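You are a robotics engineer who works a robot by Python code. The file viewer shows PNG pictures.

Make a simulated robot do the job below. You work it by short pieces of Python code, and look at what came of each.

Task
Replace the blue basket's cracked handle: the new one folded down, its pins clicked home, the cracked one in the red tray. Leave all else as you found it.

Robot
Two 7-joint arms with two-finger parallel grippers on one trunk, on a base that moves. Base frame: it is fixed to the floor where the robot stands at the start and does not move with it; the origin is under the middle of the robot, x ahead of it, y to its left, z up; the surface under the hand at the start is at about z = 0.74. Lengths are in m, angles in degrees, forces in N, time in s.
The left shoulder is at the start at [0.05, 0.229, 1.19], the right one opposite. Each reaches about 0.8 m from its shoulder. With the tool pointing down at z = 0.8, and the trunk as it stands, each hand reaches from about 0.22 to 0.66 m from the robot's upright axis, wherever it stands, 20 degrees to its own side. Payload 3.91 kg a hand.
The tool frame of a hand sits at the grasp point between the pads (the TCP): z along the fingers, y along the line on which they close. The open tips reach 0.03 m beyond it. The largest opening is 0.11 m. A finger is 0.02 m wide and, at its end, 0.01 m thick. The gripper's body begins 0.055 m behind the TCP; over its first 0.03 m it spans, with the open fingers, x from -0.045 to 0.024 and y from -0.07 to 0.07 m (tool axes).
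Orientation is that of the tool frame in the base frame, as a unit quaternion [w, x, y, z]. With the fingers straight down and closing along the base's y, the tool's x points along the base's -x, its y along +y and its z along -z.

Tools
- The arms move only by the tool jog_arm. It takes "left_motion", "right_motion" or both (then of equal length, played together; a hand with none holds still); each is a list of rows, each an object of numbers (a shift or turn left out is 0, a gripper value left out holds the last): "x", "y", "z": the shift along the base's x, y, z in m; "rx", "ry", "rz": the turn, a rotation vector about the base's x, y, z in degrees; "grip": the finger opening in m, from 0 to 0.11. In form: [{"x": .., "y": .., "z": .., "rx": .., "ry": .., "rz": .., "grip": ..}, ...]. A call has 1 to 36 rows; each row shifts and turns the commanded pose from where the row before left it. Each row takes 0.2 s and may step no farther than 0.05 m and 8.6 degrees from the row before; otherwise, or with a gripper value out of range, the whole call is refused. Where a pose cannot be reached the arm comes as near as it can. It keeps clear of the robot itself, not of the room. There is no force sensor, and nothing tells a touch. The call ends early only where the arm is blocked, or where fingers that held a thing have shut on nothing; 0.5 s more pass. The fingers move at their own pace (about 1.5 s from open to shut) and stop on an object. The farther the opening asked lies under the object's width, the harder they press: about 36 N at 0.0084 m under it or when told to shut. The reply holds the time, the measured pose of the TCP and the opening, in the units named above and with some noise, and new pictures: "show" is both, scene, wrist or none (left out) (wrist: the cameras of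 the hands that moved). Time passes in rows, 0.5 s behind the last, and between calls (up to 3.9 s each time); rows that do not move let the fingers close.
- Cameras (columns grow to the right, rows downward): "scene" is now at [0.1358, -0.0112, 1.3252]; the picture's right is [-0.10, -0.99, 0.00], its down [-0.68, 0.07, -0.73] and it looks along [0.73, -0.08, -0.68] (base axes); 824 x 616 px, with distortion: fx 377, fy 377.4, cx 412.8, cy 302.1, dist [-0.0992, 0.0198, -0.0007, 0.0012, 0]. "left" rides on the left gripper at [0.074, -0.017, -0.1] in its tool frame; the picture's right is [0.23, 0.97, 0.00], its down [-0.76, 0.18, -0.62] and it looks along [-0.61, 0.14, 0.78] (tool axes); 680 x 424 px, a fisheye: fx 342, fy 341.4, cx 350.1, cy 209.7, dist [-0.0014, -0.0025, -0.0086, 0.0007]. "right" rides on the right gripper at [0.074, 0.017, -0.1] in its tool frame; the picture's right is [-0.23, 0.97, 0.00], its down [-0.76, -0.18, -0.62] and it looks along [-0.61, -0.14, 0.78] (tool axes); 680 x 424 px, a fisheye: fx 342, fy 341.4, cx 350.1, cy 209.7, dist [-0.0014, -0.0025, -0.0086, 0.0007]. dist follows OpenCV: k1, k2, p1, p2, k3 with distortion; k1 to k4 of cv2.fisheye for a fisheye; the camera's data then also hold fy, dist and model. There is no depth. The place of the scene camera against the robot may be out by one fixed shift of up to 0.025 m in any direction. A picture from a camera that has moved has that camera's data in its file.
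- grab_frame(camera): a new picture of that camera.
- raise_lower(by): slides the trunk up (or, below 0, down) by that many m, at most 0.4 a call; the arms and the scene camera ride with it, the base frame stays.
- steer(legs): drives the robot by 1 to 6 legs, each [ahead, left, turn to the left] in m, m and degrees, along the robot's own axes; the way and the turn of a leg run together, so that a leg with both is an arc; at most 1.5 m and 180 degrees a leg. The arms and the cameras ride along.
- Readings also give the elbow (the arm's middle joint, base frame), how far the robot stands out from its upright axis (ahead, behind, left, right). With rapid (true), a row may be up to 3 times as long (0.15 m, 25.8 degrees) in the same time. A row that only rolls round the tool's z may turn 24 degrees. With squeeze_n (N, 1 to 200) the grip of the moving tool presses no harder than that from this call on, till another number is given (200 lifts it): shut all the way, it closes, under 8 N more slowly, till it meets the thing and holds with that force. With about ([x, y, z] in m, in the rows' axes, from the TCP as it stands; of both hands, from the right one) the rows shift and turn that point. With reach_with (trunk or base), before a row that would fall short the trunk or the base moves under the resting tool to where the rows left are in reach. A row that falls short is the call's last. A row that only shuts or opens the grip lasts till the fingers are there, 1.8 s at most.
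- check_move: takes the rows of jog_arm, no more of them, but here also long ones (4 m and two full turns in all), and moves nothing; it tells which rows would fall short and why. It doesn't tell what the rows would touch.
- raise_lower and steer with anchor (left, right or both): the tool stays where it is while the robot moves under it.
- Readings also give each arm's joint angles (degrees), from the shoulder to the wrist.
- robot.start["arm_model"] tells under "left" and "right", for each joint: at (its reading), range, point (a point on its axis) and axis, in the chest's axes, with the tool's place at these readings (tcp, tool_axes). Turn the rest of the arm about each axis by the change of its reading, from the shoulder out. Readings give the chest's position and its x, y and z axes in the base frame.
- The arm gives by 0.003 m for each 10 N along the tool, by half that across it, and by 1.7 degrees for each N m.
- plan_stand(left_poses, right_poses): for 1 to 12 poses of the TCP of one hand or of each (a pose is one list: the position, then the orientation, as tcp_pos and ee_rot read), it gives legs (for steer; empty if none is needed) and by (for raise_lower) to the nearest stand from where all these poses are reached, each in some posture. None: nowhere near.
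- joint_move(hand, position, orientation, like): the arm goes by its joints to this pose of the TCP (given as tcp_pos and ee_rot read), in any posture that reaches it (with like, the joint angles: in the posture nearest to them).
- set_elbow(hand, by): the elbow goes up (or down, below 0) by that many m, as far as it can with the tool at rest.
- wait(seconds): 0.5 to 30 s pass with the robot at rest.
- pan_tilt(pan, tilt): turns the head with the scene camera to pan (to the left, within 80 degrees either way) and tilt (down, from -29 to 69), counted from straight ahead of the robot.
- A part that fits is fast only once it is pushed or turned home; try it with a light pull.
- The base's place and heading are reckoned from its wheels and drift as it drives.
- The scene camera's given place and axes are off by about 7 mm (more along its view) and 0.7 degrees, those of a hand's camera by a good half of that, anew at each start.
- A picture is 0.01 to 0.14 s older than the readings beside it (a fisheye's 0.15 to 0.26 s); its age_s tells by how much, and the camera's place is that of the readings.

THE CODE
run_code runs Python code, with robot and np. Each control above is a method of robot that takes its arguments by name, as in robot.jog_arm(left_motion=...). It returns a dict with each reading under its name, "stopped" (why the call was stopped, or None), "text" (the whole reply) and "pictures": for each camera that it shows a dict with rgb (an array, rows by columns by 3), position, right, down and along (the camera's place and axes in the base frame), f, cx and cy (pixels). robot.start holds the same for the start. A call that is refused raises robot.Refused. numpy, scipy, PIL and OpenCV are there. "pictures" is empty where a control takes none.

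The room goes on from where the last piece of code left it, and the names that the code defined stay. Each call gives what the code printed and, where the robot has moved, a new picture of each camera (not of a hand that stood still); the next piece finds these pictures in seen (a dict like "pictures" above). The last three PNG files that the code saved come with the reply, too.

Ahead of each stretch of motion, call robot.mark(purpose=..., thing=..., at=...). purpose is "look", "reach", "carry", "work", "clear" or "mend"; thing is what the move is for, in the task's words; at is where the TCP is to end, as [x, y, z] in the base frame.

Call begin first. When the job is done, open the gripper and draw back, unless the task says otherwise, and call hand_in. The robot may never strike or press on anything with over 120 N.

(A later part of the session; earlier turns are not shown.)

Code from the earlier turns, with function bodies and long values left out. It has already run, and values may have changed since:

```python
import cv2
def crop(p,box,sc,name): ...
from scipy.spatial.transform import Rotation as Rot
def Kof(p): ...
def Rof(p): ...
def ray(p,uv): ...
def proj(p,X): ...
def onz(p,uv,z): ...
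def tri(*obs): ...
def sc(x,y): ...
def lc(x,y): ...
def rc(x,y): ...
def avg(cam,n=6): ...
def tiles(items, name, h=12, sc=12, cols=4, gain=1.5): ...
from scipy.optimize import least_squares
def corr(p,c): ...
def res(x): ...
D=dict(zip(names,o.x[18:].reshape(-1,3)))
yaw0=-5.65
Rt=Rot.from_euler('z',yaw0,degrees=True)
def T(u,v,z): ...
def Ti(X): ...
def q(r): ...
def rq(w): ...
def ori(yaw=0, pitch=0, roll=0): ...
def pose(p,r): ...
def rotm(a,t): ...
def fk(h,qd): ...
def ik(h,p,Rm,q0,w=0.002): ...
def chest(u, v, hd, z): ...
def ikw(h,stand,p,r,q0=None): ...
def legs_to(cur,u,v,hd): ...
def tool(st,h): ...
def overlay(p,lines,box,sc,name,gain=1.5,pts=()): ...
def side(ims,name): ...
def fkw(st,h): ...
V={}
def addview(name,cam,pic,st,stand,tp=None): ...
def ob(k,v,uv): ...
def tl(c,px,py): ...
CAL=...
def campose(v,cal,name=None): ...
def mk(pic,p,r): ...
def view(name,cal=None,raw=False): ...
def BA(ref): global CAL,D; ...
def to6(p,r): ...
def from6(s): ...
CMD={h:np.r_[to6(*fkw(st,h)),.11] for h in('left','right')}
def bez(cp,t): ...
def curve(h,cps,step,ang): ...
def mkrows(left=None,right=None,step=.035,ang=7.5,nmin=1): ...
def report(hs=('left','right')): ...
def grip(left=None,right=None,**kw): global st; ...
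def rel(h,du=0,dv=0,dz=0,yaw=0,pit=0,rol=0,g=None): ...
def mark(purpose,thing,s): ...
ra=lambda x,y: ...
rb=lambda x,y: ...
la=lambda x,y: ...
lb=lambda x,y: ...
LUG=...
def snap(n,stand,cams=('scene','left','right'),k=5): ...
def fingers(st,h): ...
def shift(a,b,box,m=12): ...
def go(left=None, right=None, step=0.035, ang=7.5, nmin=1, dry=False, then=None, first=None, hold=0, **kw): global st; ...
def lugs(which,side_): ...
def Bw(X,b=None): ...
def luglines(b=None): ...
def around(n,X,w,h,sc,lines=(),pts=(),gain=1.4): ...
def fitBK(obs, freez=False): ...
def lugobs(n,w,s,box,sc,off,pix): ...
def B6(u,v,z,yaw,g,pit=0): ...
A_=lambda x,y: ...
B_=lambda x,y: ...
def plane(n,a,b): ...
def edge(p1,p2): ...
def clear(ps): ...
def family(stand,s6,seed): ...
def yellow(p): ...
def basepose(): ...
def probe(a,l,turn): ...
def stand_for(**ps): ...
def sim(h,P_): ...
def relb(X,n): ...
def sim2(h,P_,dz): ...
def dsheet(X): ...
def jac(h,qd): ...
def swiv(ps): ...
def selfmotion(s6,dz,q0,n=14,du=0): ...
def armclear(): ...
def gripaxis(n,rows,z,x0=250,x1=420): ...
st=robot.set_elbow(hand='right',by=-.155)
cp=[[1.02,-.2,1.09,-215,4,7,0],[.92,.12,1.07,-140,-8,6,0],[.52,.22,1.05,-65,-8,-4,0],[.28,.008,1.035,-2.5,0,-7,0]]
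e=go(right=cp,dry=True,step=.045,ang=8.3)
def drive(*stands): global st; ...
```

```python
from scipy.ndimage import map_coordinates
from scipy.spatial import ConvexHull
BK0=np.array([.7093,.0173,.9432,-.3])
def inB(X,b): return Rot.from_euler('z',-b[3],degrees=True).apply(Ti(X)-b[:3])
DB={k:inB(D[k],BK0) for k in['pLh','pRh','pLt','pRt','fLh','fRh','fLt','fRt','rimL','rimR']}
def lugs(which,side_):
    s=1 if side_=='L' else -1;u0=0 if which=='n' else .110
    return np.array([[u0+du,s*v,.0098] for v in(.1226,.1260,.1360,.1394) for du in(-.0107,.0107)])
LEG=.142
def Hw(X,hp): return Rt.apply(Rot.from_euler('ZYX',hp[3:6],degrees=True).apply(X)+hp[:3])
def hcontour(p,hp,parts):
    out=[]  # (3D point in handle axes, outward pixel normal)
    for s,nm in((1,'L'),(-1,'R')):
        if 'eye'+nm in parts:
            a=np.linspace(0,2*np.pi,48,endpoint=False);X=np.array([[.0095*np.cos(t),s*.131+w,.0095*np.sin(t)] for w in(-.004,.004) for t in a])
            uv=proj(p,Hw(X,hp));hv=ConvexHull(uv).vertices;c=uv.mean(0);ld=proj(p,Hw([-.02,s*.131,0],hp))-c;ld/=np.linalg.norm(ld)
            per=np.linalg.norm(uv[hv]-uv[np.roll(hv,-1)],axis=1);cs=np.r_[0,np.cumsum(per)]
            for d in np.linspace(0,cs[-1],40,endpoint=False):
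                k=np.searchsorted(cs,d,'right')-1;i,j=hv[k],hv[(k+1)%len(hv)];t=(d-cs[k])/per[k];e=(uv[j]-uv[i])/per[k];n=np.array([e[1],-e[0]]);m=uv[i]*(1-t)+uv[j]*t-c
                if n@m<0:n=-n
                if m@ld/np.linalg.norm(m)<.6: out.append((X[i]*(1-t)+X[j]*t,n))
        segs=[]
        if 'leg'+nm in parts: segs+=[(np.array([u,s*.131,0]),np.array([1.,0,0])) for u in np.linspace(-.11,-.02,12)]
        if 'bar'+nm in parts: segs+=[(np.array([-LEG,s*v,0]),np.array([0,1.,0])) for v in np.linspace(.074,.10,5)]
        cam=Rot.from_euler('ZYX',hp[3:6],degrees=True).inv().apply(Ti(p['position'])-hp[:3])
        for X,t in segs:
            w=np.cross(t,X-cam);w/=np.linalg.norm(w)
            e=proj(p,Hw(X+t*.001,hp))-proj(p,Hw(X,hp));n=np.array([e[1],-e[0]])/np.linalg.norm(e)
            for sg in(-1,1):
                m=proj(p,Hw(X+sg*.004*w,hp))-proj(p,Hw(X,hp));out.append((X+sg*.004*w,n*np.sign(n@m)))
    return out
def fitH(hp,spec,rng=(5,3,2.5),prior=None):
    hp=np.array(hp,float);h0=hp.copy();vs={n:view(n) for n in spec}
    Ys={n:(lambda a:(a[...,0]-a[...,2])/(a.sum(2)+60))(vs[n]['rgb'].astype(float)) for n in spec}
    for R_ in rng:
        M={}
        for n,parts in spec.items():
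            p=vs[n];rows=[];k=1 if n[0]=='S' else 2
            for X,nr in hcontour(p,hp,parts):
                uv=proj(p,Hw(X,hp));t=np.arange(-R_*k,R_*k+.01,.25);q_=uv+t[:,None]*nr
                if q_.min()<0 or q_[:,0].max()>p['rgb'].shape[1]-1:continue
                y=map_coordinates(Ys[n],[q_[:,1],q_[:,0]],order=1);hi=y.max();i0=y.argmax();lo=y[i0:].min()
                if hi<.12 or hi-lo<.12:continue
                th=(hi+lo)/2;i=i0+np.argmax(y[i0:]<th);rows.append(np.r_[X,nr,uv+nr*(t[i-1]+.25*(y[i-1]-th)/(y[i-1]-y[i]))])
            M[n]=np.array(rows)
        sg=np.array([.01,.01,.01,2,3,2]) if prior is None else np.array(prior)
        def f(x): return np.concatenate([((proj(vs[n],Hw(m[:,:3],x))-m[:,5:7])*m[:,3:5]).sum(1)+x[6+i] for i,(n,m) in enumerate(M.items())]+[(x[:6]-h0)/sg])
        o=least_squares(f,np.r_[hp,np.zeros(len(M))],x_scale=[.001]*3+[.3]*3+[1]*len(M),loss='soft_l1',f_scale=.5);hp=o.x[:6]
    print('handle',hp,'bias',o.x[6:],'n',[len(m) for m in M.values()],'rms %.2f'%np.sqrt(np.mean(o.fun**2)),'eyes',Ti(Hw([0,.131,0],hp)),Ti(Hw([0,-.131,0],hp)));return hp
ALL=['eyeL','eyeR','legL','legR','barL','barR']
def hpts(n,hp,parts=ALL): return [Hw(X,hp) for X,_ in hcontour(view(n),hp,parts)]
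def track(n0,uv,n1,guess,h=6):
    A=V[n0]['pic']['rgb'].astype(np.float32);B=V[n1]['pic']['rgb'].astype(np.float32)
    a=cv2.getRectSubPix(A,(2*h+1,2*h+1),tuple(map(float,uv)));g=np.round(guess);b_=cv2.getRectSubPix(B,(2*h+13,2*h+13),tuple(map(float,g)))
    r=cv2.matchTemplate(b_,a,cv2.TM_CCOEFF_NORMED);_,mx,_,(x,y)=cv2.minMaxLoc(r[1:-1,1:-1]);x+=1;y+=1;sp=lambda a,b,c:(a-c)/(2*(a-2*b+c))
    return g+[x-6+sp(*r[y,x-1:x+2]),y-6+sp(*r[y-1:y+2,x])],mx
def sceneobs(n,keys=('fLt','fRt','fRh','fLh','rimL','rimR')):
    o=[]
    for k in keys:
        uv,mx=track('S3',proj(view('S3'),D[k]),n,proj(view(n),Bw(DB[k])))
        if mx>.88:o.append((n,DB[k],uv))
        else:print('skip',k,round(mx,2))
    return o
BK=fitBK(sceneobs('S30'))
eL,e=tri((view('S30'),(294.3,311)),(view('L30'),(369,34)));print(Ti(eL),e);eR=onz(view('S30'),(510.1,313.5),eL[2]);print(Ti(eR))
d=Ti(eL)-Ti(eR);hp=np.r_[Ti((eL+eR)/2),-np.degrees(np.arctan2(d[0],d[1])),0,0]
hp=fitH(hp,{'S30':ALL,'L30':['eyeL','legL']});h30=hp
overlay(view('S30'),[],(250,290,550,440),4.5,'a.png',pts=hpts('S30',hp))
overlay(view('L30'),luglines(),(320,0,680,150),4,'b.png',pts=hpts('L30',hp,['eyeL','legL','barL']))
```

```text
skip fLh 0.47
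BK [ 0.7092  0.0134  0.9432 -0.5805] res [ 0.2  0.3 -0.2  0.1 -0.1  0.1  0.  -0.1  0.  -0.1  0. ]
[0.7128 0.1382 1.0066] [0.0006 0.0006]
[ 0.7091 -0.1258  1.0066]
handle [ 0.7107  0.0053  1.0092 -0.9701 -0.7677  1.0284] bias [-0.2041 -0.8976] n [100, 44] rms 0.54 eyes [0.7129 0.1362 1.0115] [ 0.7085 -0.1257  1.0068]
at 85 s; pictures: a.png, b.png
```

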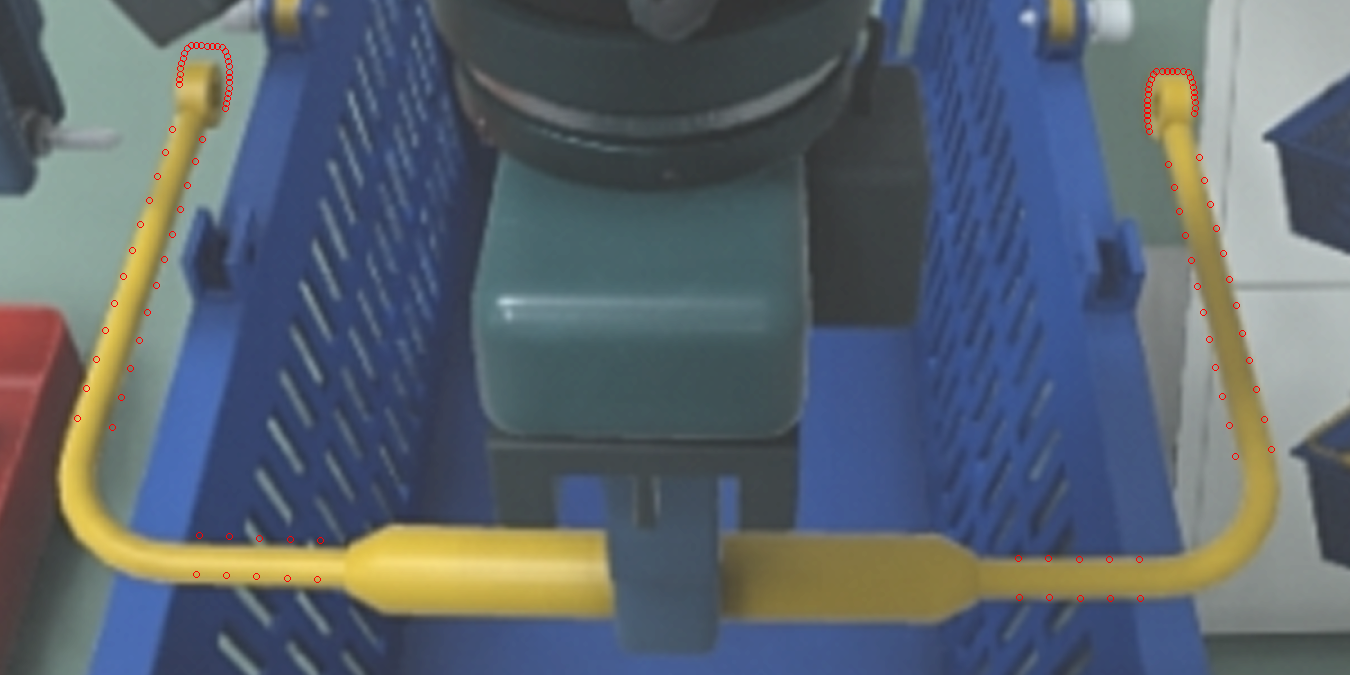

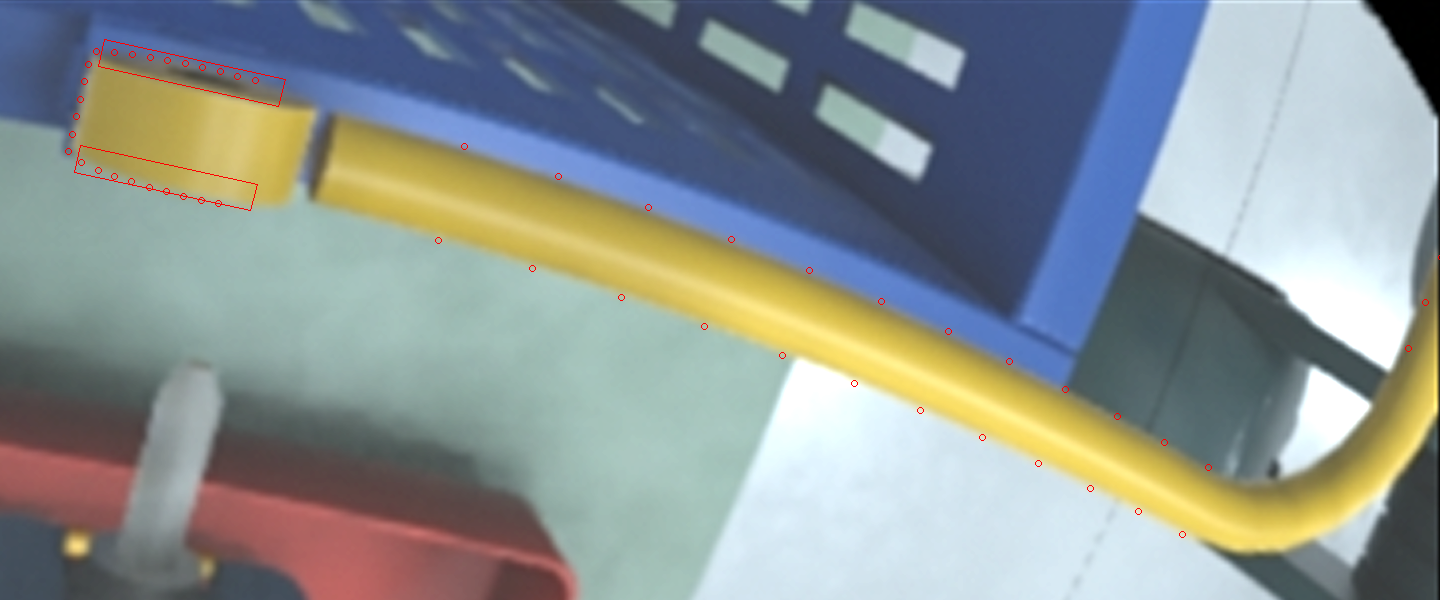

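```python
RE,RR=.009,.0035
def hcontour(p,hp,parts):
    out=[]
    for s,nm in((1,'L'),(-1,'R')):
        if 'eye'+nm in parts:
            a=np.linspace(0,2*np.pi,48,endpoint=False);X=np.array([[RE*np.cos(t),s*.131+w,RE*np.sin(t)] for w in(-.004,.004) for t in a])
            uv=proj(p,Hw(X,hp));hv=ConvexHull(uv).vertices;c=uv.mean(0);ld=proj(p,Hw([-.02,s*.131,0],hp))-c;ld/=np.linalg.norm(ld)
            per=np.linalg.norm(uv[hv]-uv[np.roll(hv,-1)],axis=1);cs=np.r_[0,np.cumsum(per)]
            for d in np.linspace(0,cs[-1],40,endpoint=False):
                k=np.searchsorted(cs,d,'right')-1;i,j=hv[k],hv[(k+1)%len(hv)];t=(d-cs[k])/per[k];e=(uv[j]-uv[i])/per[k];n=np.array([e[1],-e[0]]);m=uv[i]*(1-t)+uv[j]*t-c
                if n@m<0:n=-n
                if m@ld/np.linalg.norm(m)<.6: out.append((X[i]*(1-t)+X[j]*t,n))
        segs=[]
        if 'leg'+nm in parts: segs+=[(np.array([u,s*.131,0]),np.array([1.,0,0])) for u in np.linspace(-.11,-.02,12)]
        if 'bar'+nm in parts: segs+=[(np.array([-LEG,s*v,0]),np.array([0,1.,0])) for v in np.linspace(.074,.10,5)]
        cam=Rot.from_euler('ZYX',hp[3:6],degrees=True).inv().apply(Ti(p['position'])-hp[:3])
        for X,t in segs:
            w=np.cross(t,X-cam);w/=np.linalg.norm(w)
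            e=proj(p,Hw(X+t*.001,hp))-proj(p,Hw(X,hp));n=np.array([e[1],-e[0]])/np.linalg.norm(e)
            for sg in(-1,1):
                m=proj(p,Hw(X+sg*RR*w,hp))-proj(p,Hw(X,hp));out.append((X+sg*RR*w,n*np.sign(n@m)))
    return out
def register(n,obs,sz=.0007,sr=.1):
    def f(x):
        CAL['noise'][n]=x;return np.concatenate([(proj(view(n),Bw(X))-uv)/.5 for _,X,uv in obs]+[x/np.r_[.003,.003,sz,[np.radians(sr)]*2,np.radians(3*sr)]])
    o=least_squares(f,np.zeros(6),x_scale=.001);CAL['noise'][n]=o.x;print(n,'offset',Ti(o.x[:3]),np.degrees(o.x[3:]),'res',np.round(o.fun[:-6]*.5,1))
register('L30',lugobs('L30','f','L',(120,0),6,0,[None]*4+[(290,88),(85,92),(288,122),(85,125)])+[('L30',DB['fLh'],(120+222/6,217/6)),('L30',DB['rimL'],(320+1066/4,388/4))])
h0=np.array([.711,.006,1.007,-.9,0,0])
fitH(h0,{'S30':ALL});hp=h30=fitH(h0,{'S30':ALL,'L30':['eyeL','legL','barL']})
print('old, pinned');hold_=fitH(np.r_[BK0,0,0],{'S3':ALL});fitH(np.r_[BK0,0,0],{'S3':ALL,'R4':['legR','barR'],'L4':['legL']});print(BK0)
overlay(view('S30'),[],(250,290,550,440),4.5,'a.png',pts=hpts('S30',hp))
overlay(view('L30'),luglines(),(320,0,680,150),4,'b.png',pts=hpts('L30',hp,['eyeL','legL','barL']))
```

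```text
L30 offset [0.0018 0.0064 0.0007] [ 0.0155  0.0574 -2.2781] res [-0.9 -1.2 -0.5 -0.  -0.7 -0.6 -0.5  0.5  2.6  0.4 -0.4  1.2]
handle [ 0.7074  0.0069  1.0094 -1.0191  0.7624 -0.2994] bias [0.0217] n [122] rms 0.35 eyes [0.7098 0.1379 1.0087] [ 0.7051 -0.1241  1.0101]
Traceback (most recent call last):
  File "code60", line 30, in <module>
    fitH(h0,{'S30':ALL});hp=h30=fitH(h0,{'S30':ALL,'L30':['eyeL','legL','barL']})
                                ~~~~^^^^^^^^^^^^^^^^^^^^^^^^^^^^^^^^^^^^^^^^^^^^^
  File "code59", line 49, in fitH
    o=least_squares(f,np.r_[hp,np.zeros(len(M))],x_scale=[.001]*3+[.3]*3+[1]*len(M),loss='soft_l1',f_scale=.5);hp=o.x[:6]
  File "code59", line 48, in f
    def f(x): return np.concatenate([((proj(vs[n],Hw(m[:,:3],x))-m[:,5:7])*m[:,3:5]).sum(1)+x[6+i] for i,(n,m) in enumerate(M.items())]+[(x[:6]-h0)/sg])
                                                     ~^^^^^^
IndexError: too many indices for array: array is 1-dimensional, but 2 were indexed
at 85 s; pictures: none, as the robot has not moved
```

```python
register('L30',lugobs('L30','f','L',(120,0),6,0,[None]*4+[(290,88),(85,92),(288,122),(85,125)])+[('L30',DB['fLh'],(120+222/6,217/6))])
hp=h30=fitH(h0,{'S30':ALL,'L30':['eyeL','legL']})
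print('old, pinned');hold_=fitH(np.r_[BK0,0,0],{'S3':ALL});fitH(np.r_[BK0,0,0],{'S3':ALL,'R4':['legR','barR'],'L4':['legL']});print(BK0)
print('old lifted');fitH([.708,.017,.984,-1,0,0],{'S17':['eyeR','legR','legL','barL','barR'],'L17':['eyeL','legL']})
overlay(view('S30'),[],(250,290,550,440),4.5,'a.png',pts=hpts('S30',hp))
overlay(view('L30'),luglines(),(320,0,680,150),4,'b.png',pts=hpts('L30',hp,['eyeL','legL','barL']))
```

```text
L30 offset [0.     0.0017 0.0003] [-0.0062  0.0151  0.1383] res [-0.6 -0.2 -0.3 -0.7 -0.6  0.4 -0.5 -0.1  2.   0.6]
handle [ 0.7101  0.0069  1.0096 -1.2445 -0.4959 -0.4716] bias [-0.0936  0.7485] n [117, 41] rms 0.67 eyes [0.7129 0.1379 1.0085] [ 0.7072 -0.1241  1.0107]
old, pinned
handle [ 0.7076  0.0172  0.9433 -0.3494  0.6148  0.0523] bias [0.4047] n [94] rms 0.19 eyes [0.7084 0.1482 0.9435] [ 0.7068 -0.1138  0.9432]
handle [ 0.7082  0.0171  0.9439 -0.135  -0.1594  0.4114] bias [0.3452 0.66   0.9325] n [94, 34, 4] rms 0.39 eyes [0.7085 0.1481 0.9448] [ 0.7079 -0.1139  0.943 ]
[ 0.7093  0.0173  0.9432 -0.3   ]
old lifted
handle [ 0.7086  0.0179  0.9846 -1.0562 -1.3851  0.308 ] bias [0.2588 0.272 ] n [92, 49] rms 0.67 eyes [0.711  0.1488 0.9853] [ 0.7063 -0.1131  0.9839]
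at 85 s; pictures: a.png, b.png
```

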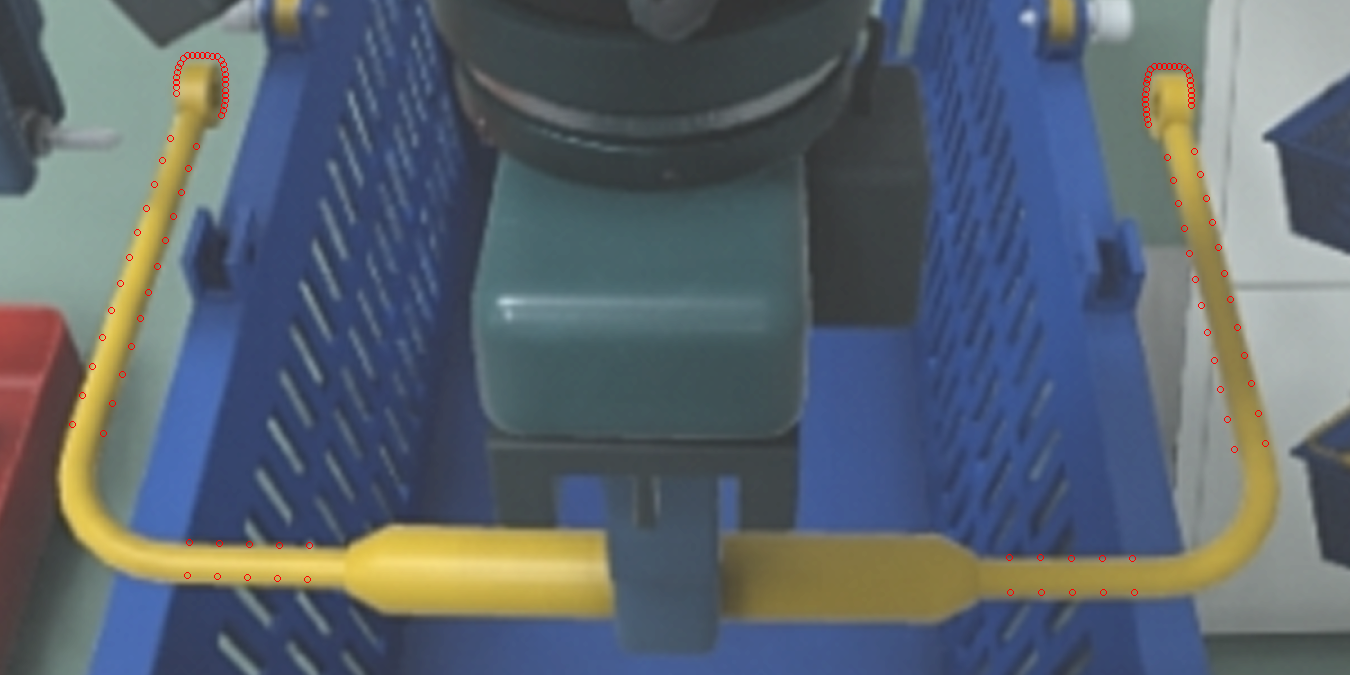

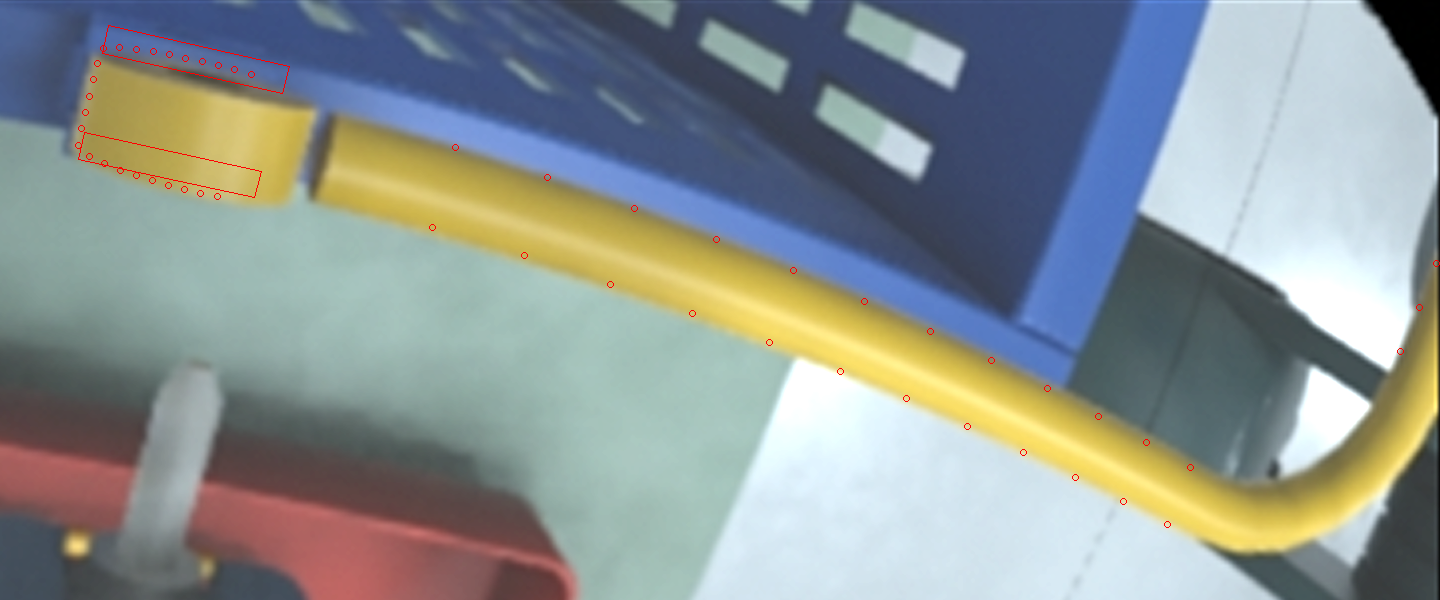

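```python
for h in CMD: CMD[h][:6]=to6(*fkw(st,h))
tr_=rel('right',dv=.0055,dz=-.043,yaw=.4,rol=.3);tl_=B6(0,.182,.0195,90,0);print(tl_)
mark('carry',"the new handle",tr_-np.r_[0,0,.023,0,0,0,0])
go(left=tl_,right=tr_,step=.012,hold=2)
snap(31,5)
BK=fitBK(sceneobs('S31',('fLh','fRt','fRh','rimL','rimR')))
side([around('L31',Bw([0,.143,0]),120,120,7,luglines(),gain=1.5),around('L31',Bw([0.11,.14,0]),70,80,7,luglines(),gain=1.5)],'a.png')
side([around('S31',Bw([0,.131,0.01]),60,70,10,gain=1.6),around('S31',Bw([0,-.131,0.01]),60,70,10,gain=1.6)],'b.png')
```

```text
[ 0.7111  0.1954  0.9627 89.4195  0.      0.      0.    ]
t 87.7 stopped None chest [0.2527 0.0163 1.1874]
left cmd [ 0.7111  0.1954  0.9627 89.4195  0.      0.      0.    ] 
   meas [ 0.7109  0.1978  0.964  89.3263 -0.     -0.    ] fk [ 0.7114  0.1963  0.9628 89.3578  0.0461 -0.0494] 
   w 0.0143 [102.8, 41.9, -113.0, 103.3, -83.8, 73.9, -31.3] elbow [0.5489 0.4353 1.2318]
right cmd [  0.5709   0.012    0.9897 -90.609   -7.0557  -0.0169   0.    ] 
   meas [  0.5722   0.0143   0.9909 -90.4591  -7.2367   0.2406] fk [  0.5709   0.0137   0.9905 -90.594   -7.1488   0.2009] 
   w 0.0168 [82.5, 16.5, -84.4, 112.6, -88.2, 95.1, 6.0] elbow [ 0.6011 -0.2878  1.1474]
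skip fLh 0.77
skip fRt 0.31
skip fRh 0.43
BK [ 0.7091  0.0135  0.9432 -0.5682] res [ 0.  0. -0.  0.  0.]
L31 box (np.float64(317.0), np.float64(14.0)) sc 7 w 840
L31 box (np.float64(73.0), np.float64(-7.0)) sc 7 w 490
S31 box (np.float64(268.0), np.float64(306.0)) sc 10 w 600
S31 box (np.float64(466.0), np.float64(308.0)) sc 10 w 600
at 88 s; pictures: scene, right, left, a.png, b.png
```

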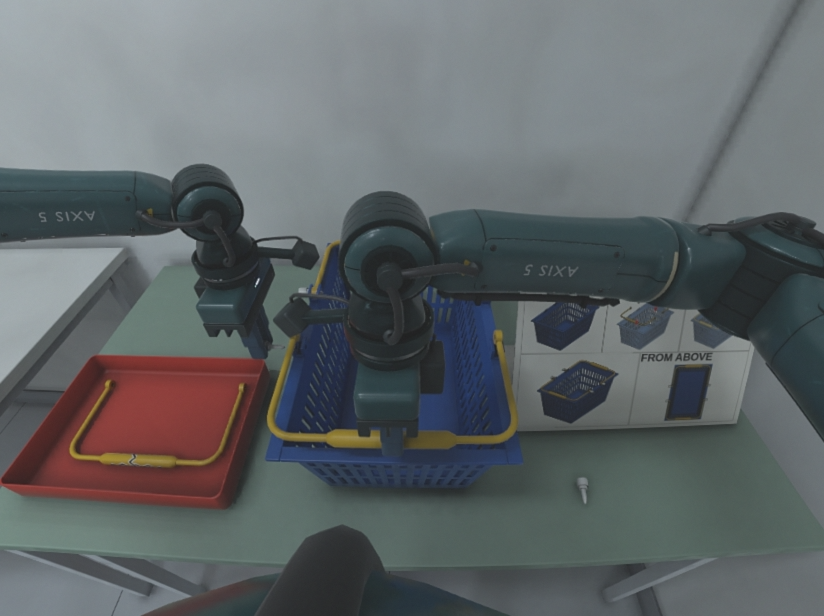

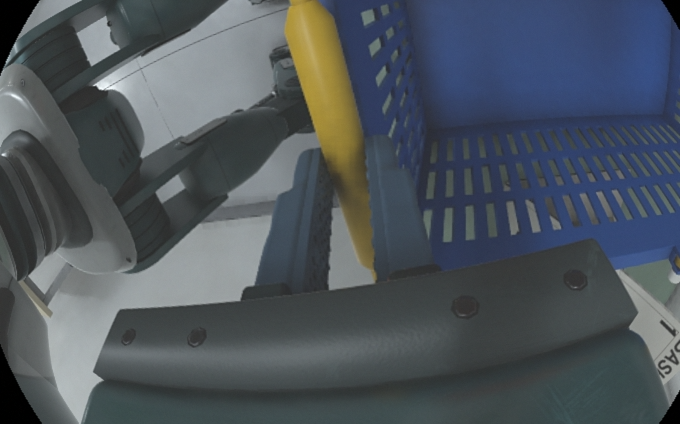

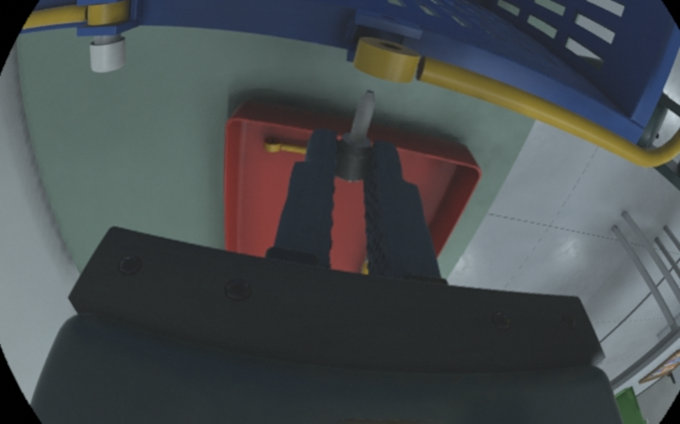

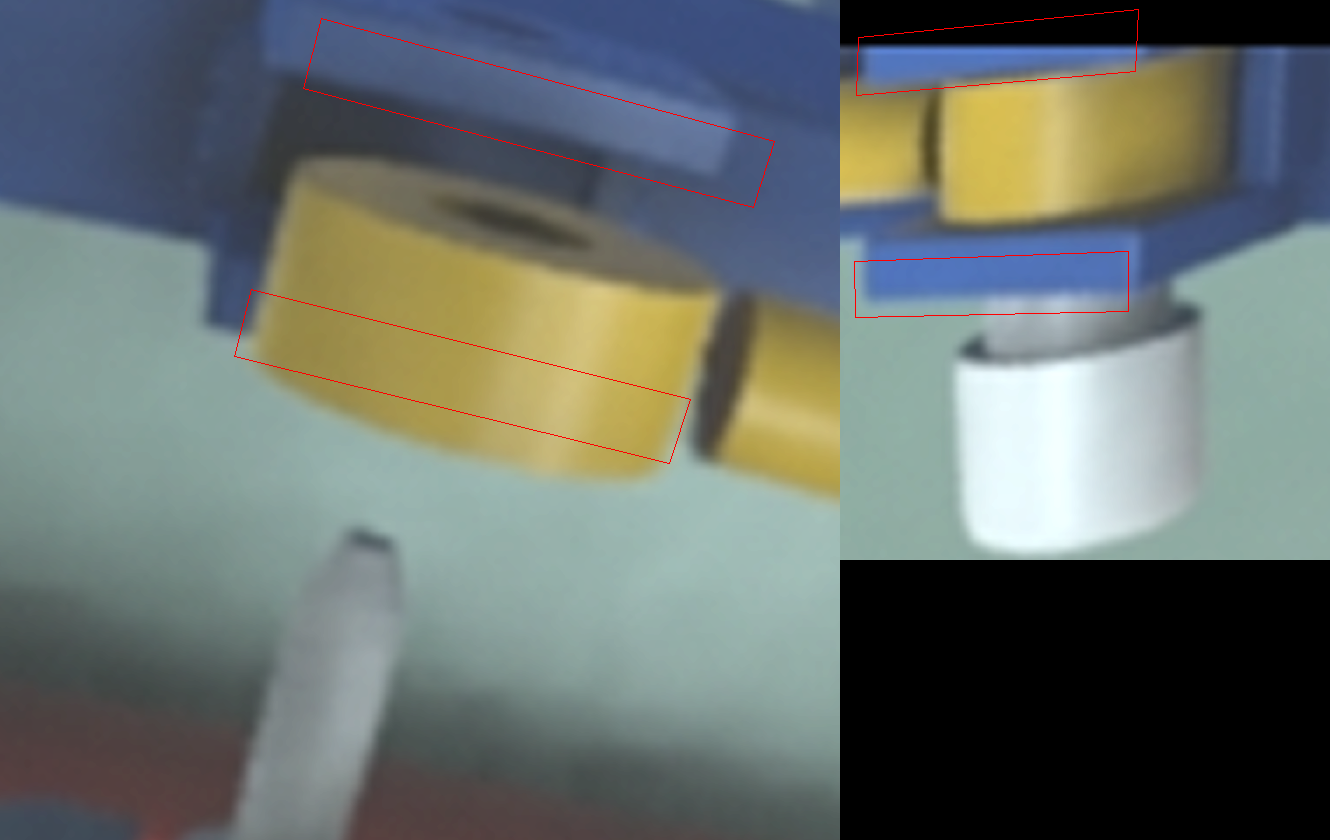

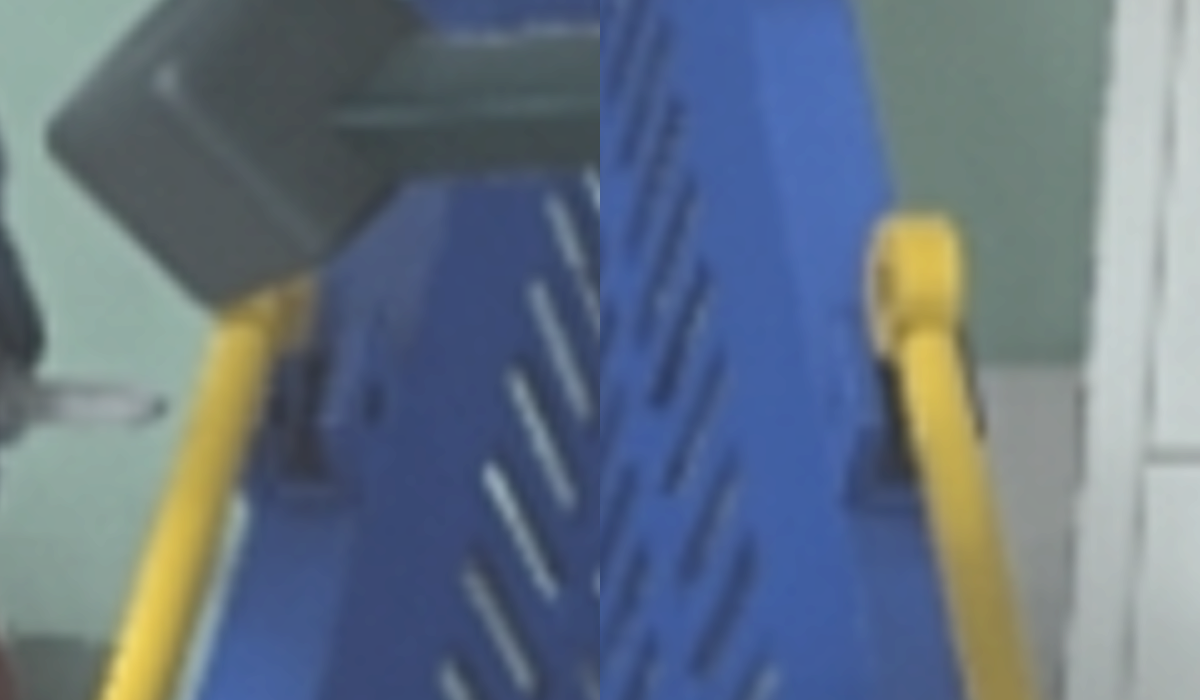

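```python
LP=np.array([.008,.011,.1226,.1260,.1360,.1394])
def lugs(which,side_,lp=None):
    lp=LP if lp is None else lp;s=1 if side_=='L' else -1;u0=0 if which=='n' else .110
    return np.array([[u0+du,s*v,lp[0]] for v in lp[2:] for du in(-lp[1],lp[1])])
def f(x): return np.concatenate([(proj(view(v),Bw(lugs(*k,x),BK0))-np.array(uvs)).ravel() for v in LUG for k,uvs in LUG[v].items()])
o=least_squares(f,LP,x_scale=.001);LP=o.x;print(LP,np.std(o.fun))
BK=np.array([.7092,.0134,.9432,-.575])
register('L31',lugobs('L31','n','L',(317,14),7,0,[(738,113),None,(720,178),(262,66),None,(213,262),None,(203,324)])+lugobs('L31','f','L',(73,-7),7,840,[None,None,(1148,58),(866,84),(1142,233),(866,240),(1140,292),(868,300)])+[('L31',DB['fLh'],(73+(1080-840)/7,-7+420/7))],sz=.0015)
h0=np.array([.709,.015,.967,-.6,0,0])
fitH(h0,{'S31':['eyeR','legL','legR','barL','barR']})
hp=fitH(h0,{'L31':['eyeL','legL','barL']},prior=[.01,.01,.001,.5,.5,.1])
overlay(view('L31'),luglines(),(320,0,680,180),4,'b.png',pts=hpts('L31',hp,['eyeL','legL','barL']));print(Ti(Bw([0,.131,0])),Ti(Bw([0,-.131,0])))
```

```text
[0.0077 0.0108 0.1232 0.1268 0.1366 0.14  ] 0.4936209854456467
L31 offset [-0.0014  0.0011  0.0009] [ 0.0145 -0.0474 -0.0158] res [-0.3 -0.1 -0.9  0.5  0.7 -0.1  0.8 -0.4 -0.1  0.1 -0.3  0.   0.4 -0.3 -0.4 -0.3  0.1  0.3 -0.2 -0.3 -0.1 -0.4  0.2  1. ]
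handle [ 0.7072  0.0151  0.9669 -0.8106  1.3157 -0.1271] bias [0.3481] n [93] rms 0.27 eyes [0.7091 0.1461 0.9667] [ 0.7054 -0.1159  0.9672]
handle [ 0.7094  0.0151  0.9668 -0.6168  0.0047  0.0022] bias [0.5503] n [39] rms 0.28 eyes [0.7108 0.1461 0.9668] [ 0.708  -0.1159  0.9668]
[0.7105 0.1444 0.9432] [ 0.7079 -0.1176  0.9432]
at 88 s; pictures: b.png
```

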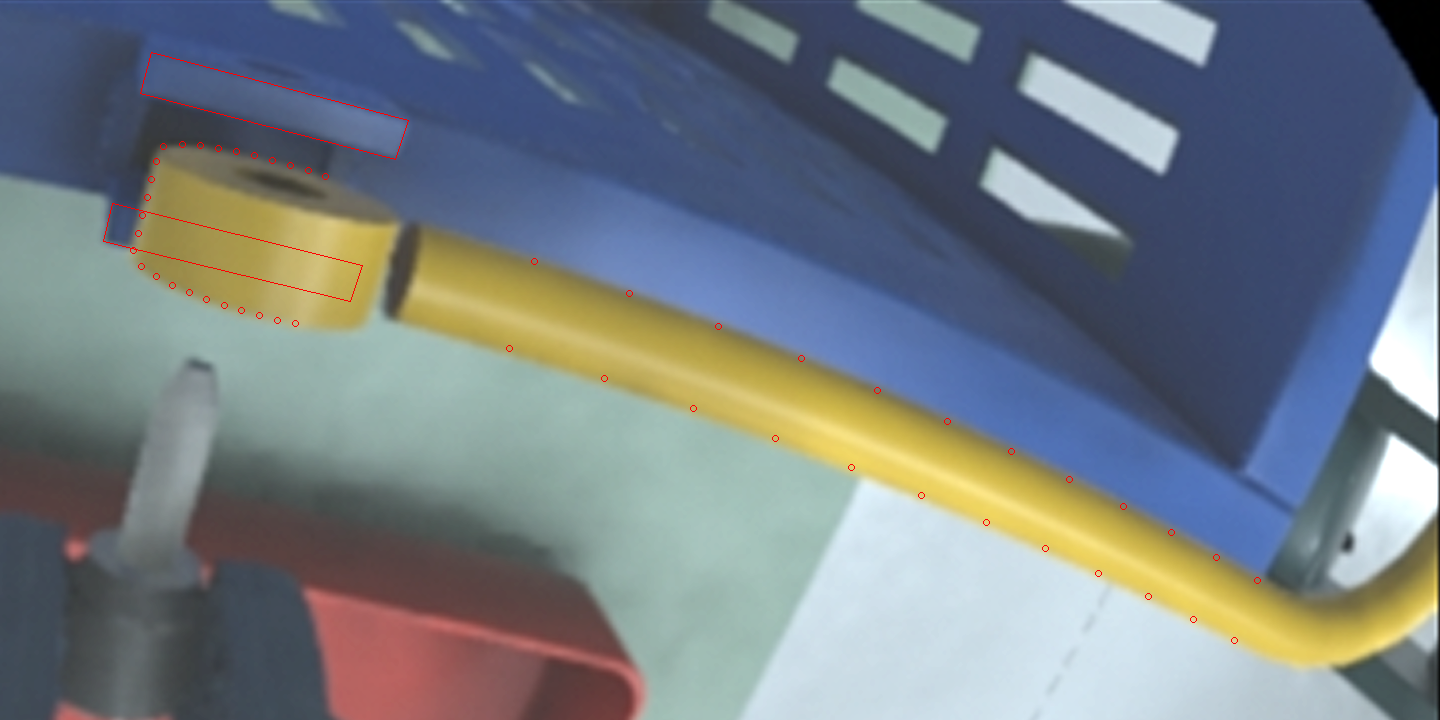

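```python
go(right=rel('right',dv=-.0014,dz=-.005),step=.003,hold=1)
snap(32,5)
def measure(k,z):
    CAL['noise']['L%d'%k]=CAL['noise']['L31']
    print('left cam vs basket',shift(V['L31']['pic'],V['L%d'%k]['pic'],(60,13,150,80)),'scene',shift(V['S31']['pic'],V['S%d'%k]['pic'],(262,466,530,495)))
    V['L%d'%k]['car']=V['L31']['car']
    h0=np.array([.709,.014,z,-.6,0,0])
    fitH(h0,{'S%d'%k:['eyeR','legL','legR','barL','barR']})
    hp=fitH(h0,{'L%d'%k:['eyeL','legL','barL']},prior=[.01,.01,.001,.5,.5,.1])
    side([around('L%d'%k,Bw([0,.138,0]),110,100,7,luglines(),gain=1.5),around('S%d'%k,Bw([0,-.131,0.005]),50,60,11,luglines(),gain=1.6)],'a.png')
measure(32,.962)
```

```text
t 88.6 stopped None chest [0.2527 0.0163 1.1874]
right cmd [  0.5709   0.0106   0.9847 -90.609   -7.0557  -0.0169   0.    ] 
   meas [  0.5702   0.0124   0.9852 -90.4591  -7.2367   0.2406] fk [  0.5695   0.0112   0.9853 -90.4492  -7.0895   0.179 ] 
   w 0.0168 [82.0, 17.0, -84.9, 113.2, -88.9, 94.7, 5.9] elbow [ 0.5994 -0.2847  1.148 ]
left cam vs basket [ 0.1107 -0.1018  0.9989] scene [0.0028 0.0283 0.9991]
handle [ 0.706   0.0129  0.9615 -0.707   1.2841 -0.1255] bias [0.3161] n [93] rms 0.26 eyes [0.7076 0.1439 0.9612] [ 0.7044 -0.118   0.9618]
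handle [ 0.7085  0.0133  0.9607 -0.4323  0.0488  0.0071] bias [0.6383] n [45] rms 0.69 eyes [0.7095 0.1443 0.9607] [ 0.7075 -0.1177  0.9607]
L32 box (np.float64(322.0), np.float64(7.0)) sc 7 w 770
S32 box (np.float64(471.0), np.float64(316.0)) sc 11 w 550
at 89 s; pictures: scene, right, a.png
```

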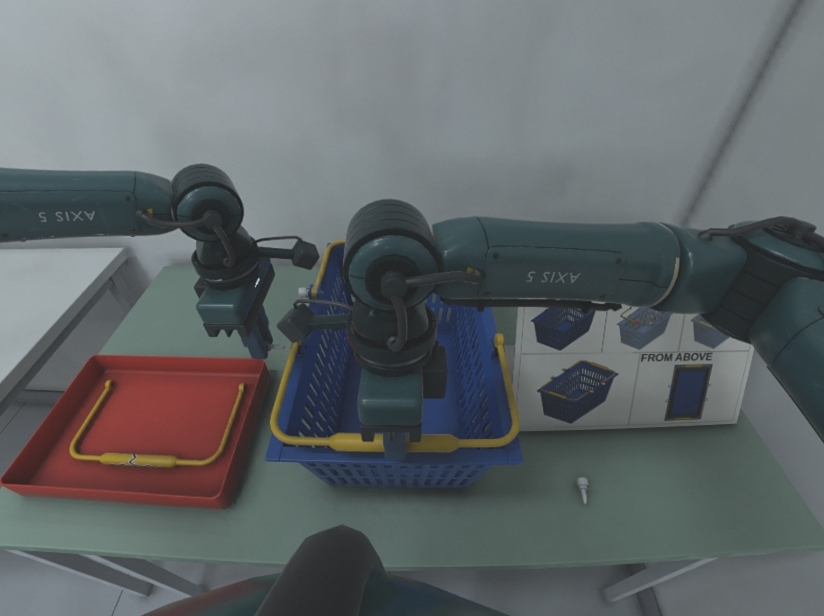

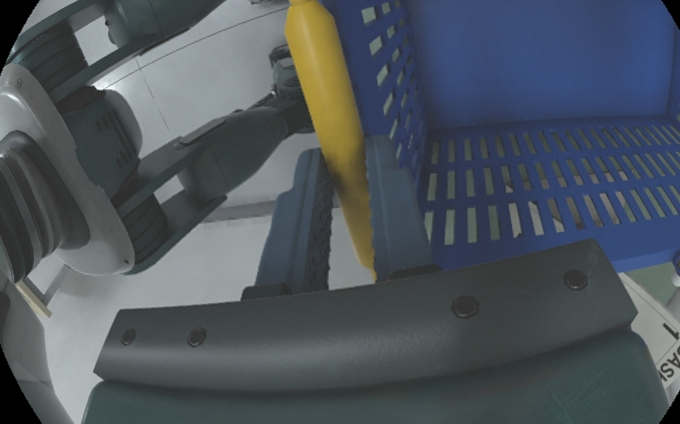

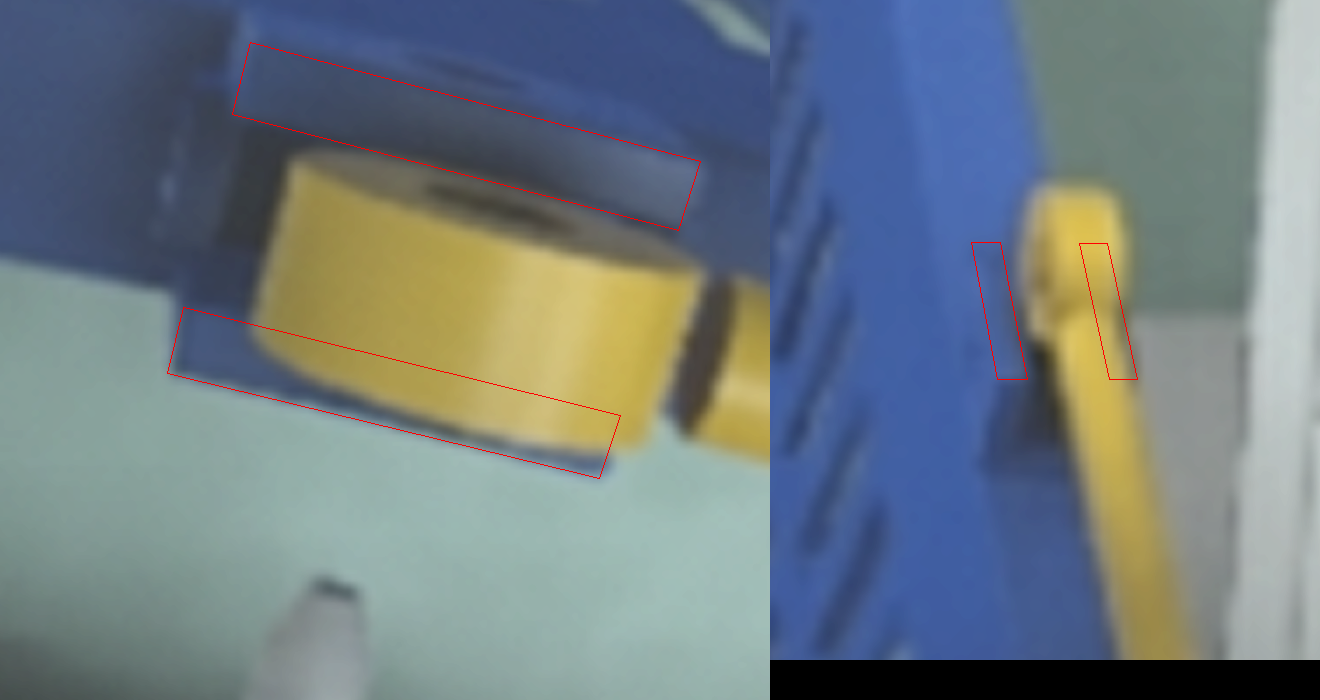

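```python
go(right=[rel('right',du=.0006,dv=.0009,dz=-.0005),rel('right',du=.0006,dv=.0007,dz=-.006)],step=.002,hold=1)
snap(33,5);measure(33,.955)
```

```text
t 89.9 stopped None chest [0.2528 0.0163 1.1874]
right cmd [  0.5715   0.0113   0.9787 -90.609   -7.0557  -0.0169   0.    ] 
   meas [  0.5708   0.0147   0.9786 -90.4591  -7.2367   0.2406] fk [  0.5705   0.0121   0.979  -90.501   -7.1552   0.1907] 
   w 0.0168 [81.4, 16.9, -85.5, 112.8, -89.7, 94.2, 5.6] elbow [ 0.5955 -0.2875  1.1426]
left cam vs basket [0.0988 0.034  0.9994] scene [-0.0132  0.0415  0.9991]
handle [ 0.7072  0.0134  0.9553 -0.9011  1.1497 -0.287 ] bias [0.2787] n [93] rms 0.33 eyes [0.7092 0.1444 0.9546] [ 0.7052 -0.1176  0.9559]
handle [ 0.7096  0.0137  0.9552 -0.4092  0.3294  0.0082] bias [0.5958] n [43] rms 0.37 eyes [0.7105 0.1447 0.9553] [ 0.7086 -0.1173  0.9552]
L33 box (np.float64(322.0), np.float64(7.0)) sc 7 w 770
S33 box (np.float64(471.0), np.float64(316.0)) sc 11 w 550
at 90 s; pictures: scene, right, a.png
```

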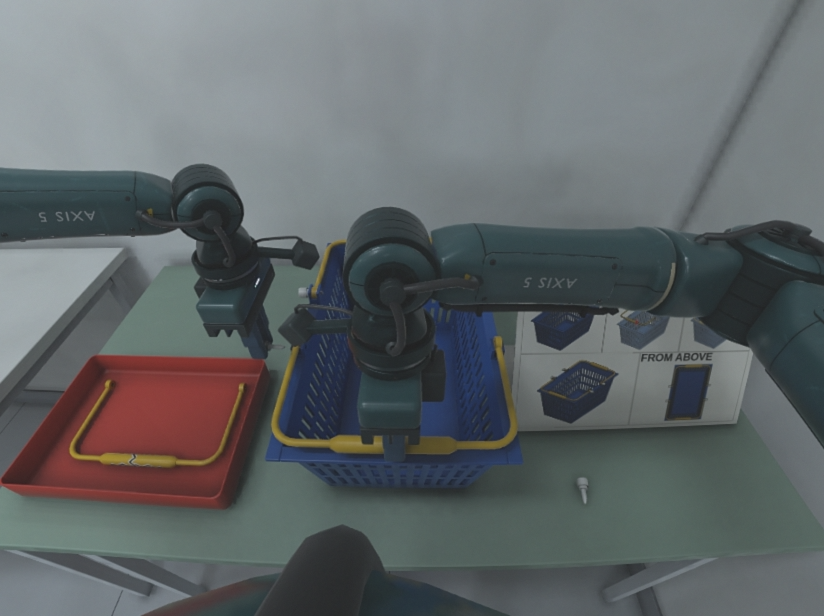

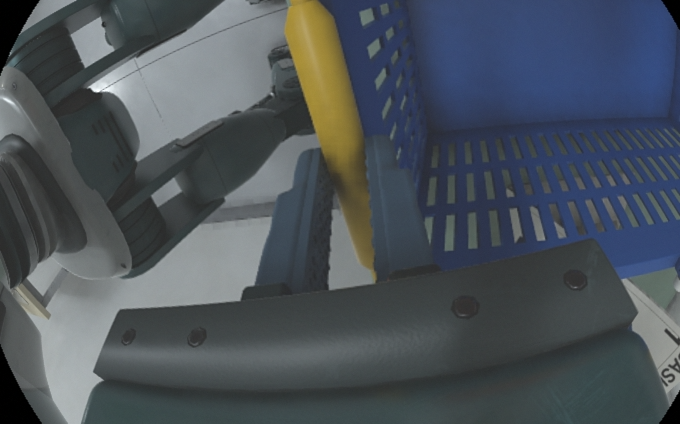

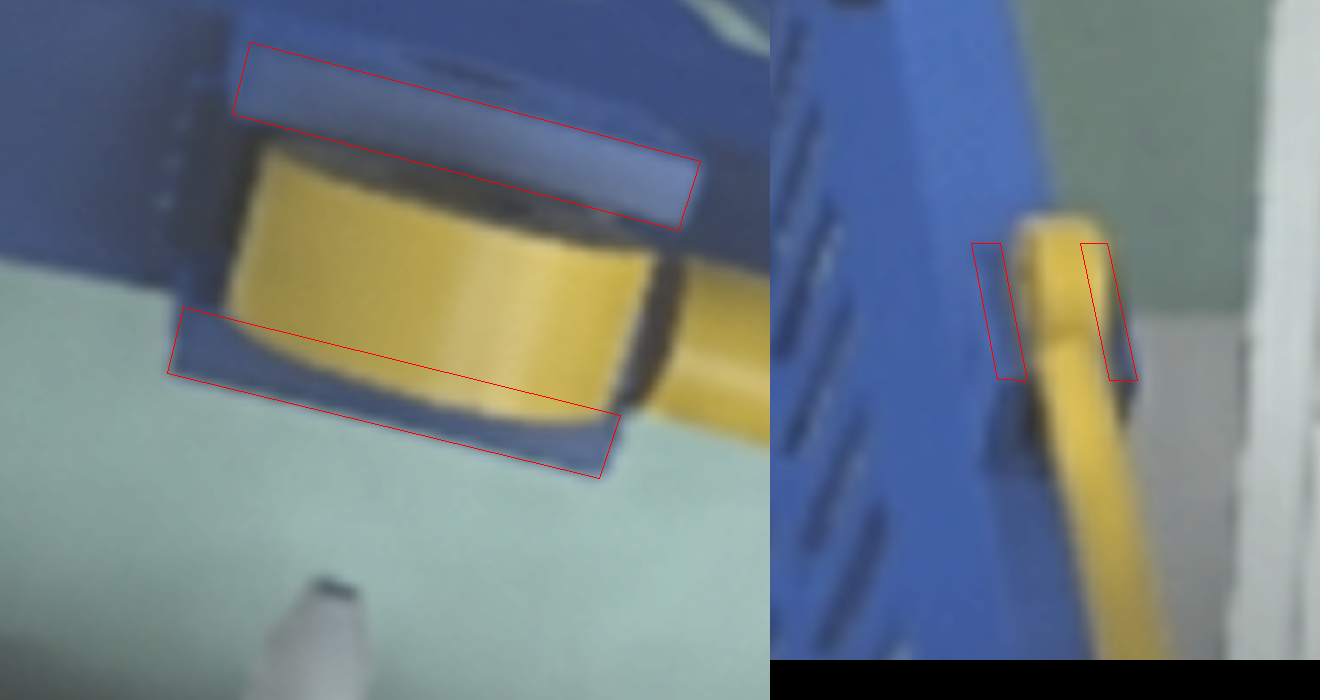

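```python
go(right=rel('right',dz=-.013),step=.003,hold=1)
snap(34,5);measure(34,.9432)
print('ref old after pull');fitH([.71,.016,.943,-1.3,0,0],{'S14':['eyeR','legL','legR','barL','barR']});bk_=BK.copy();BK=np.array([.7095,.016,.9432,-1]);fitBK(sceneobs('S14'));BK=bk_
side([around('L34',Bw([0,.138,0]),110,100,6,gain=1.5),overlay(view('L14'),[],(321,11,431,111),6,None,1.5)],'b.png')
```

```text
t 91.4 stopped None chest [0.2526 0.0162 1.1874]
right cmd [  0.5715   0.0113   0.9657 -90.609   -7.0557  -0.0169   0.    ] 
   meas [  0.5716   0.0129   0.9676 -90.5213  -6.978    0.012 ] fk [  0.5705   0.0119   0.9669 -90.5521  -6.8394   0.0168] 
   w 0.0169 [80.4, 16.9, -86.8, 112.7, -91.5, 93.3, 5.5] elbow [ 0.598  -0.287   1.1365]
left cam vs basket [ 0.0676 -0.1087  0.9989] scene [-0.0143  0.0232  0.9987]
handle [ 0.7079  0.0131  0.9437 -0.5075  0.4118  0.2198] bias [0.3698] n [81] rms 0.21 eyes [0.7091 0.1441 0.9442] [ 0.7067 -0.1179  0.9432]
handle [0.7113 0.0141 0.9431 0.1674 0.3709 0.0171] bias [0.1895] n [53] rms 1.37 eyes [0.7109 0.1451 0.9431] [ 0.7117 -0.1169  0.943 ]
L34 box (np.float64(322.0), np.float64(7.0)) sc 7 w 770
S34 box (np.float64(471.0), np.float64(316.0)) sc 11 w 550
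ref old after pull
handle [ 0.7075  0.0168  0.944  -0.6251  0.3473  0.1972] bias [0.4155] n [82] rms 0.20 eyes [0.709  0.1478 0.9444] [ 0.7061 -0.1142  0.9435]
skip fRt 0.3
skip fRh 0.41
BK [ 0.7097  0.0171  0.9432 -0.5673] res [-0.1  0.6 -0.   0.3  0.2 -0.4 -0.1  0.1  0. ]
L34 box (np.float64(322.0), np.float64(7.0)) sc 6 w 660
at 91 s; pictures: scene, right, a.png, b.png
```

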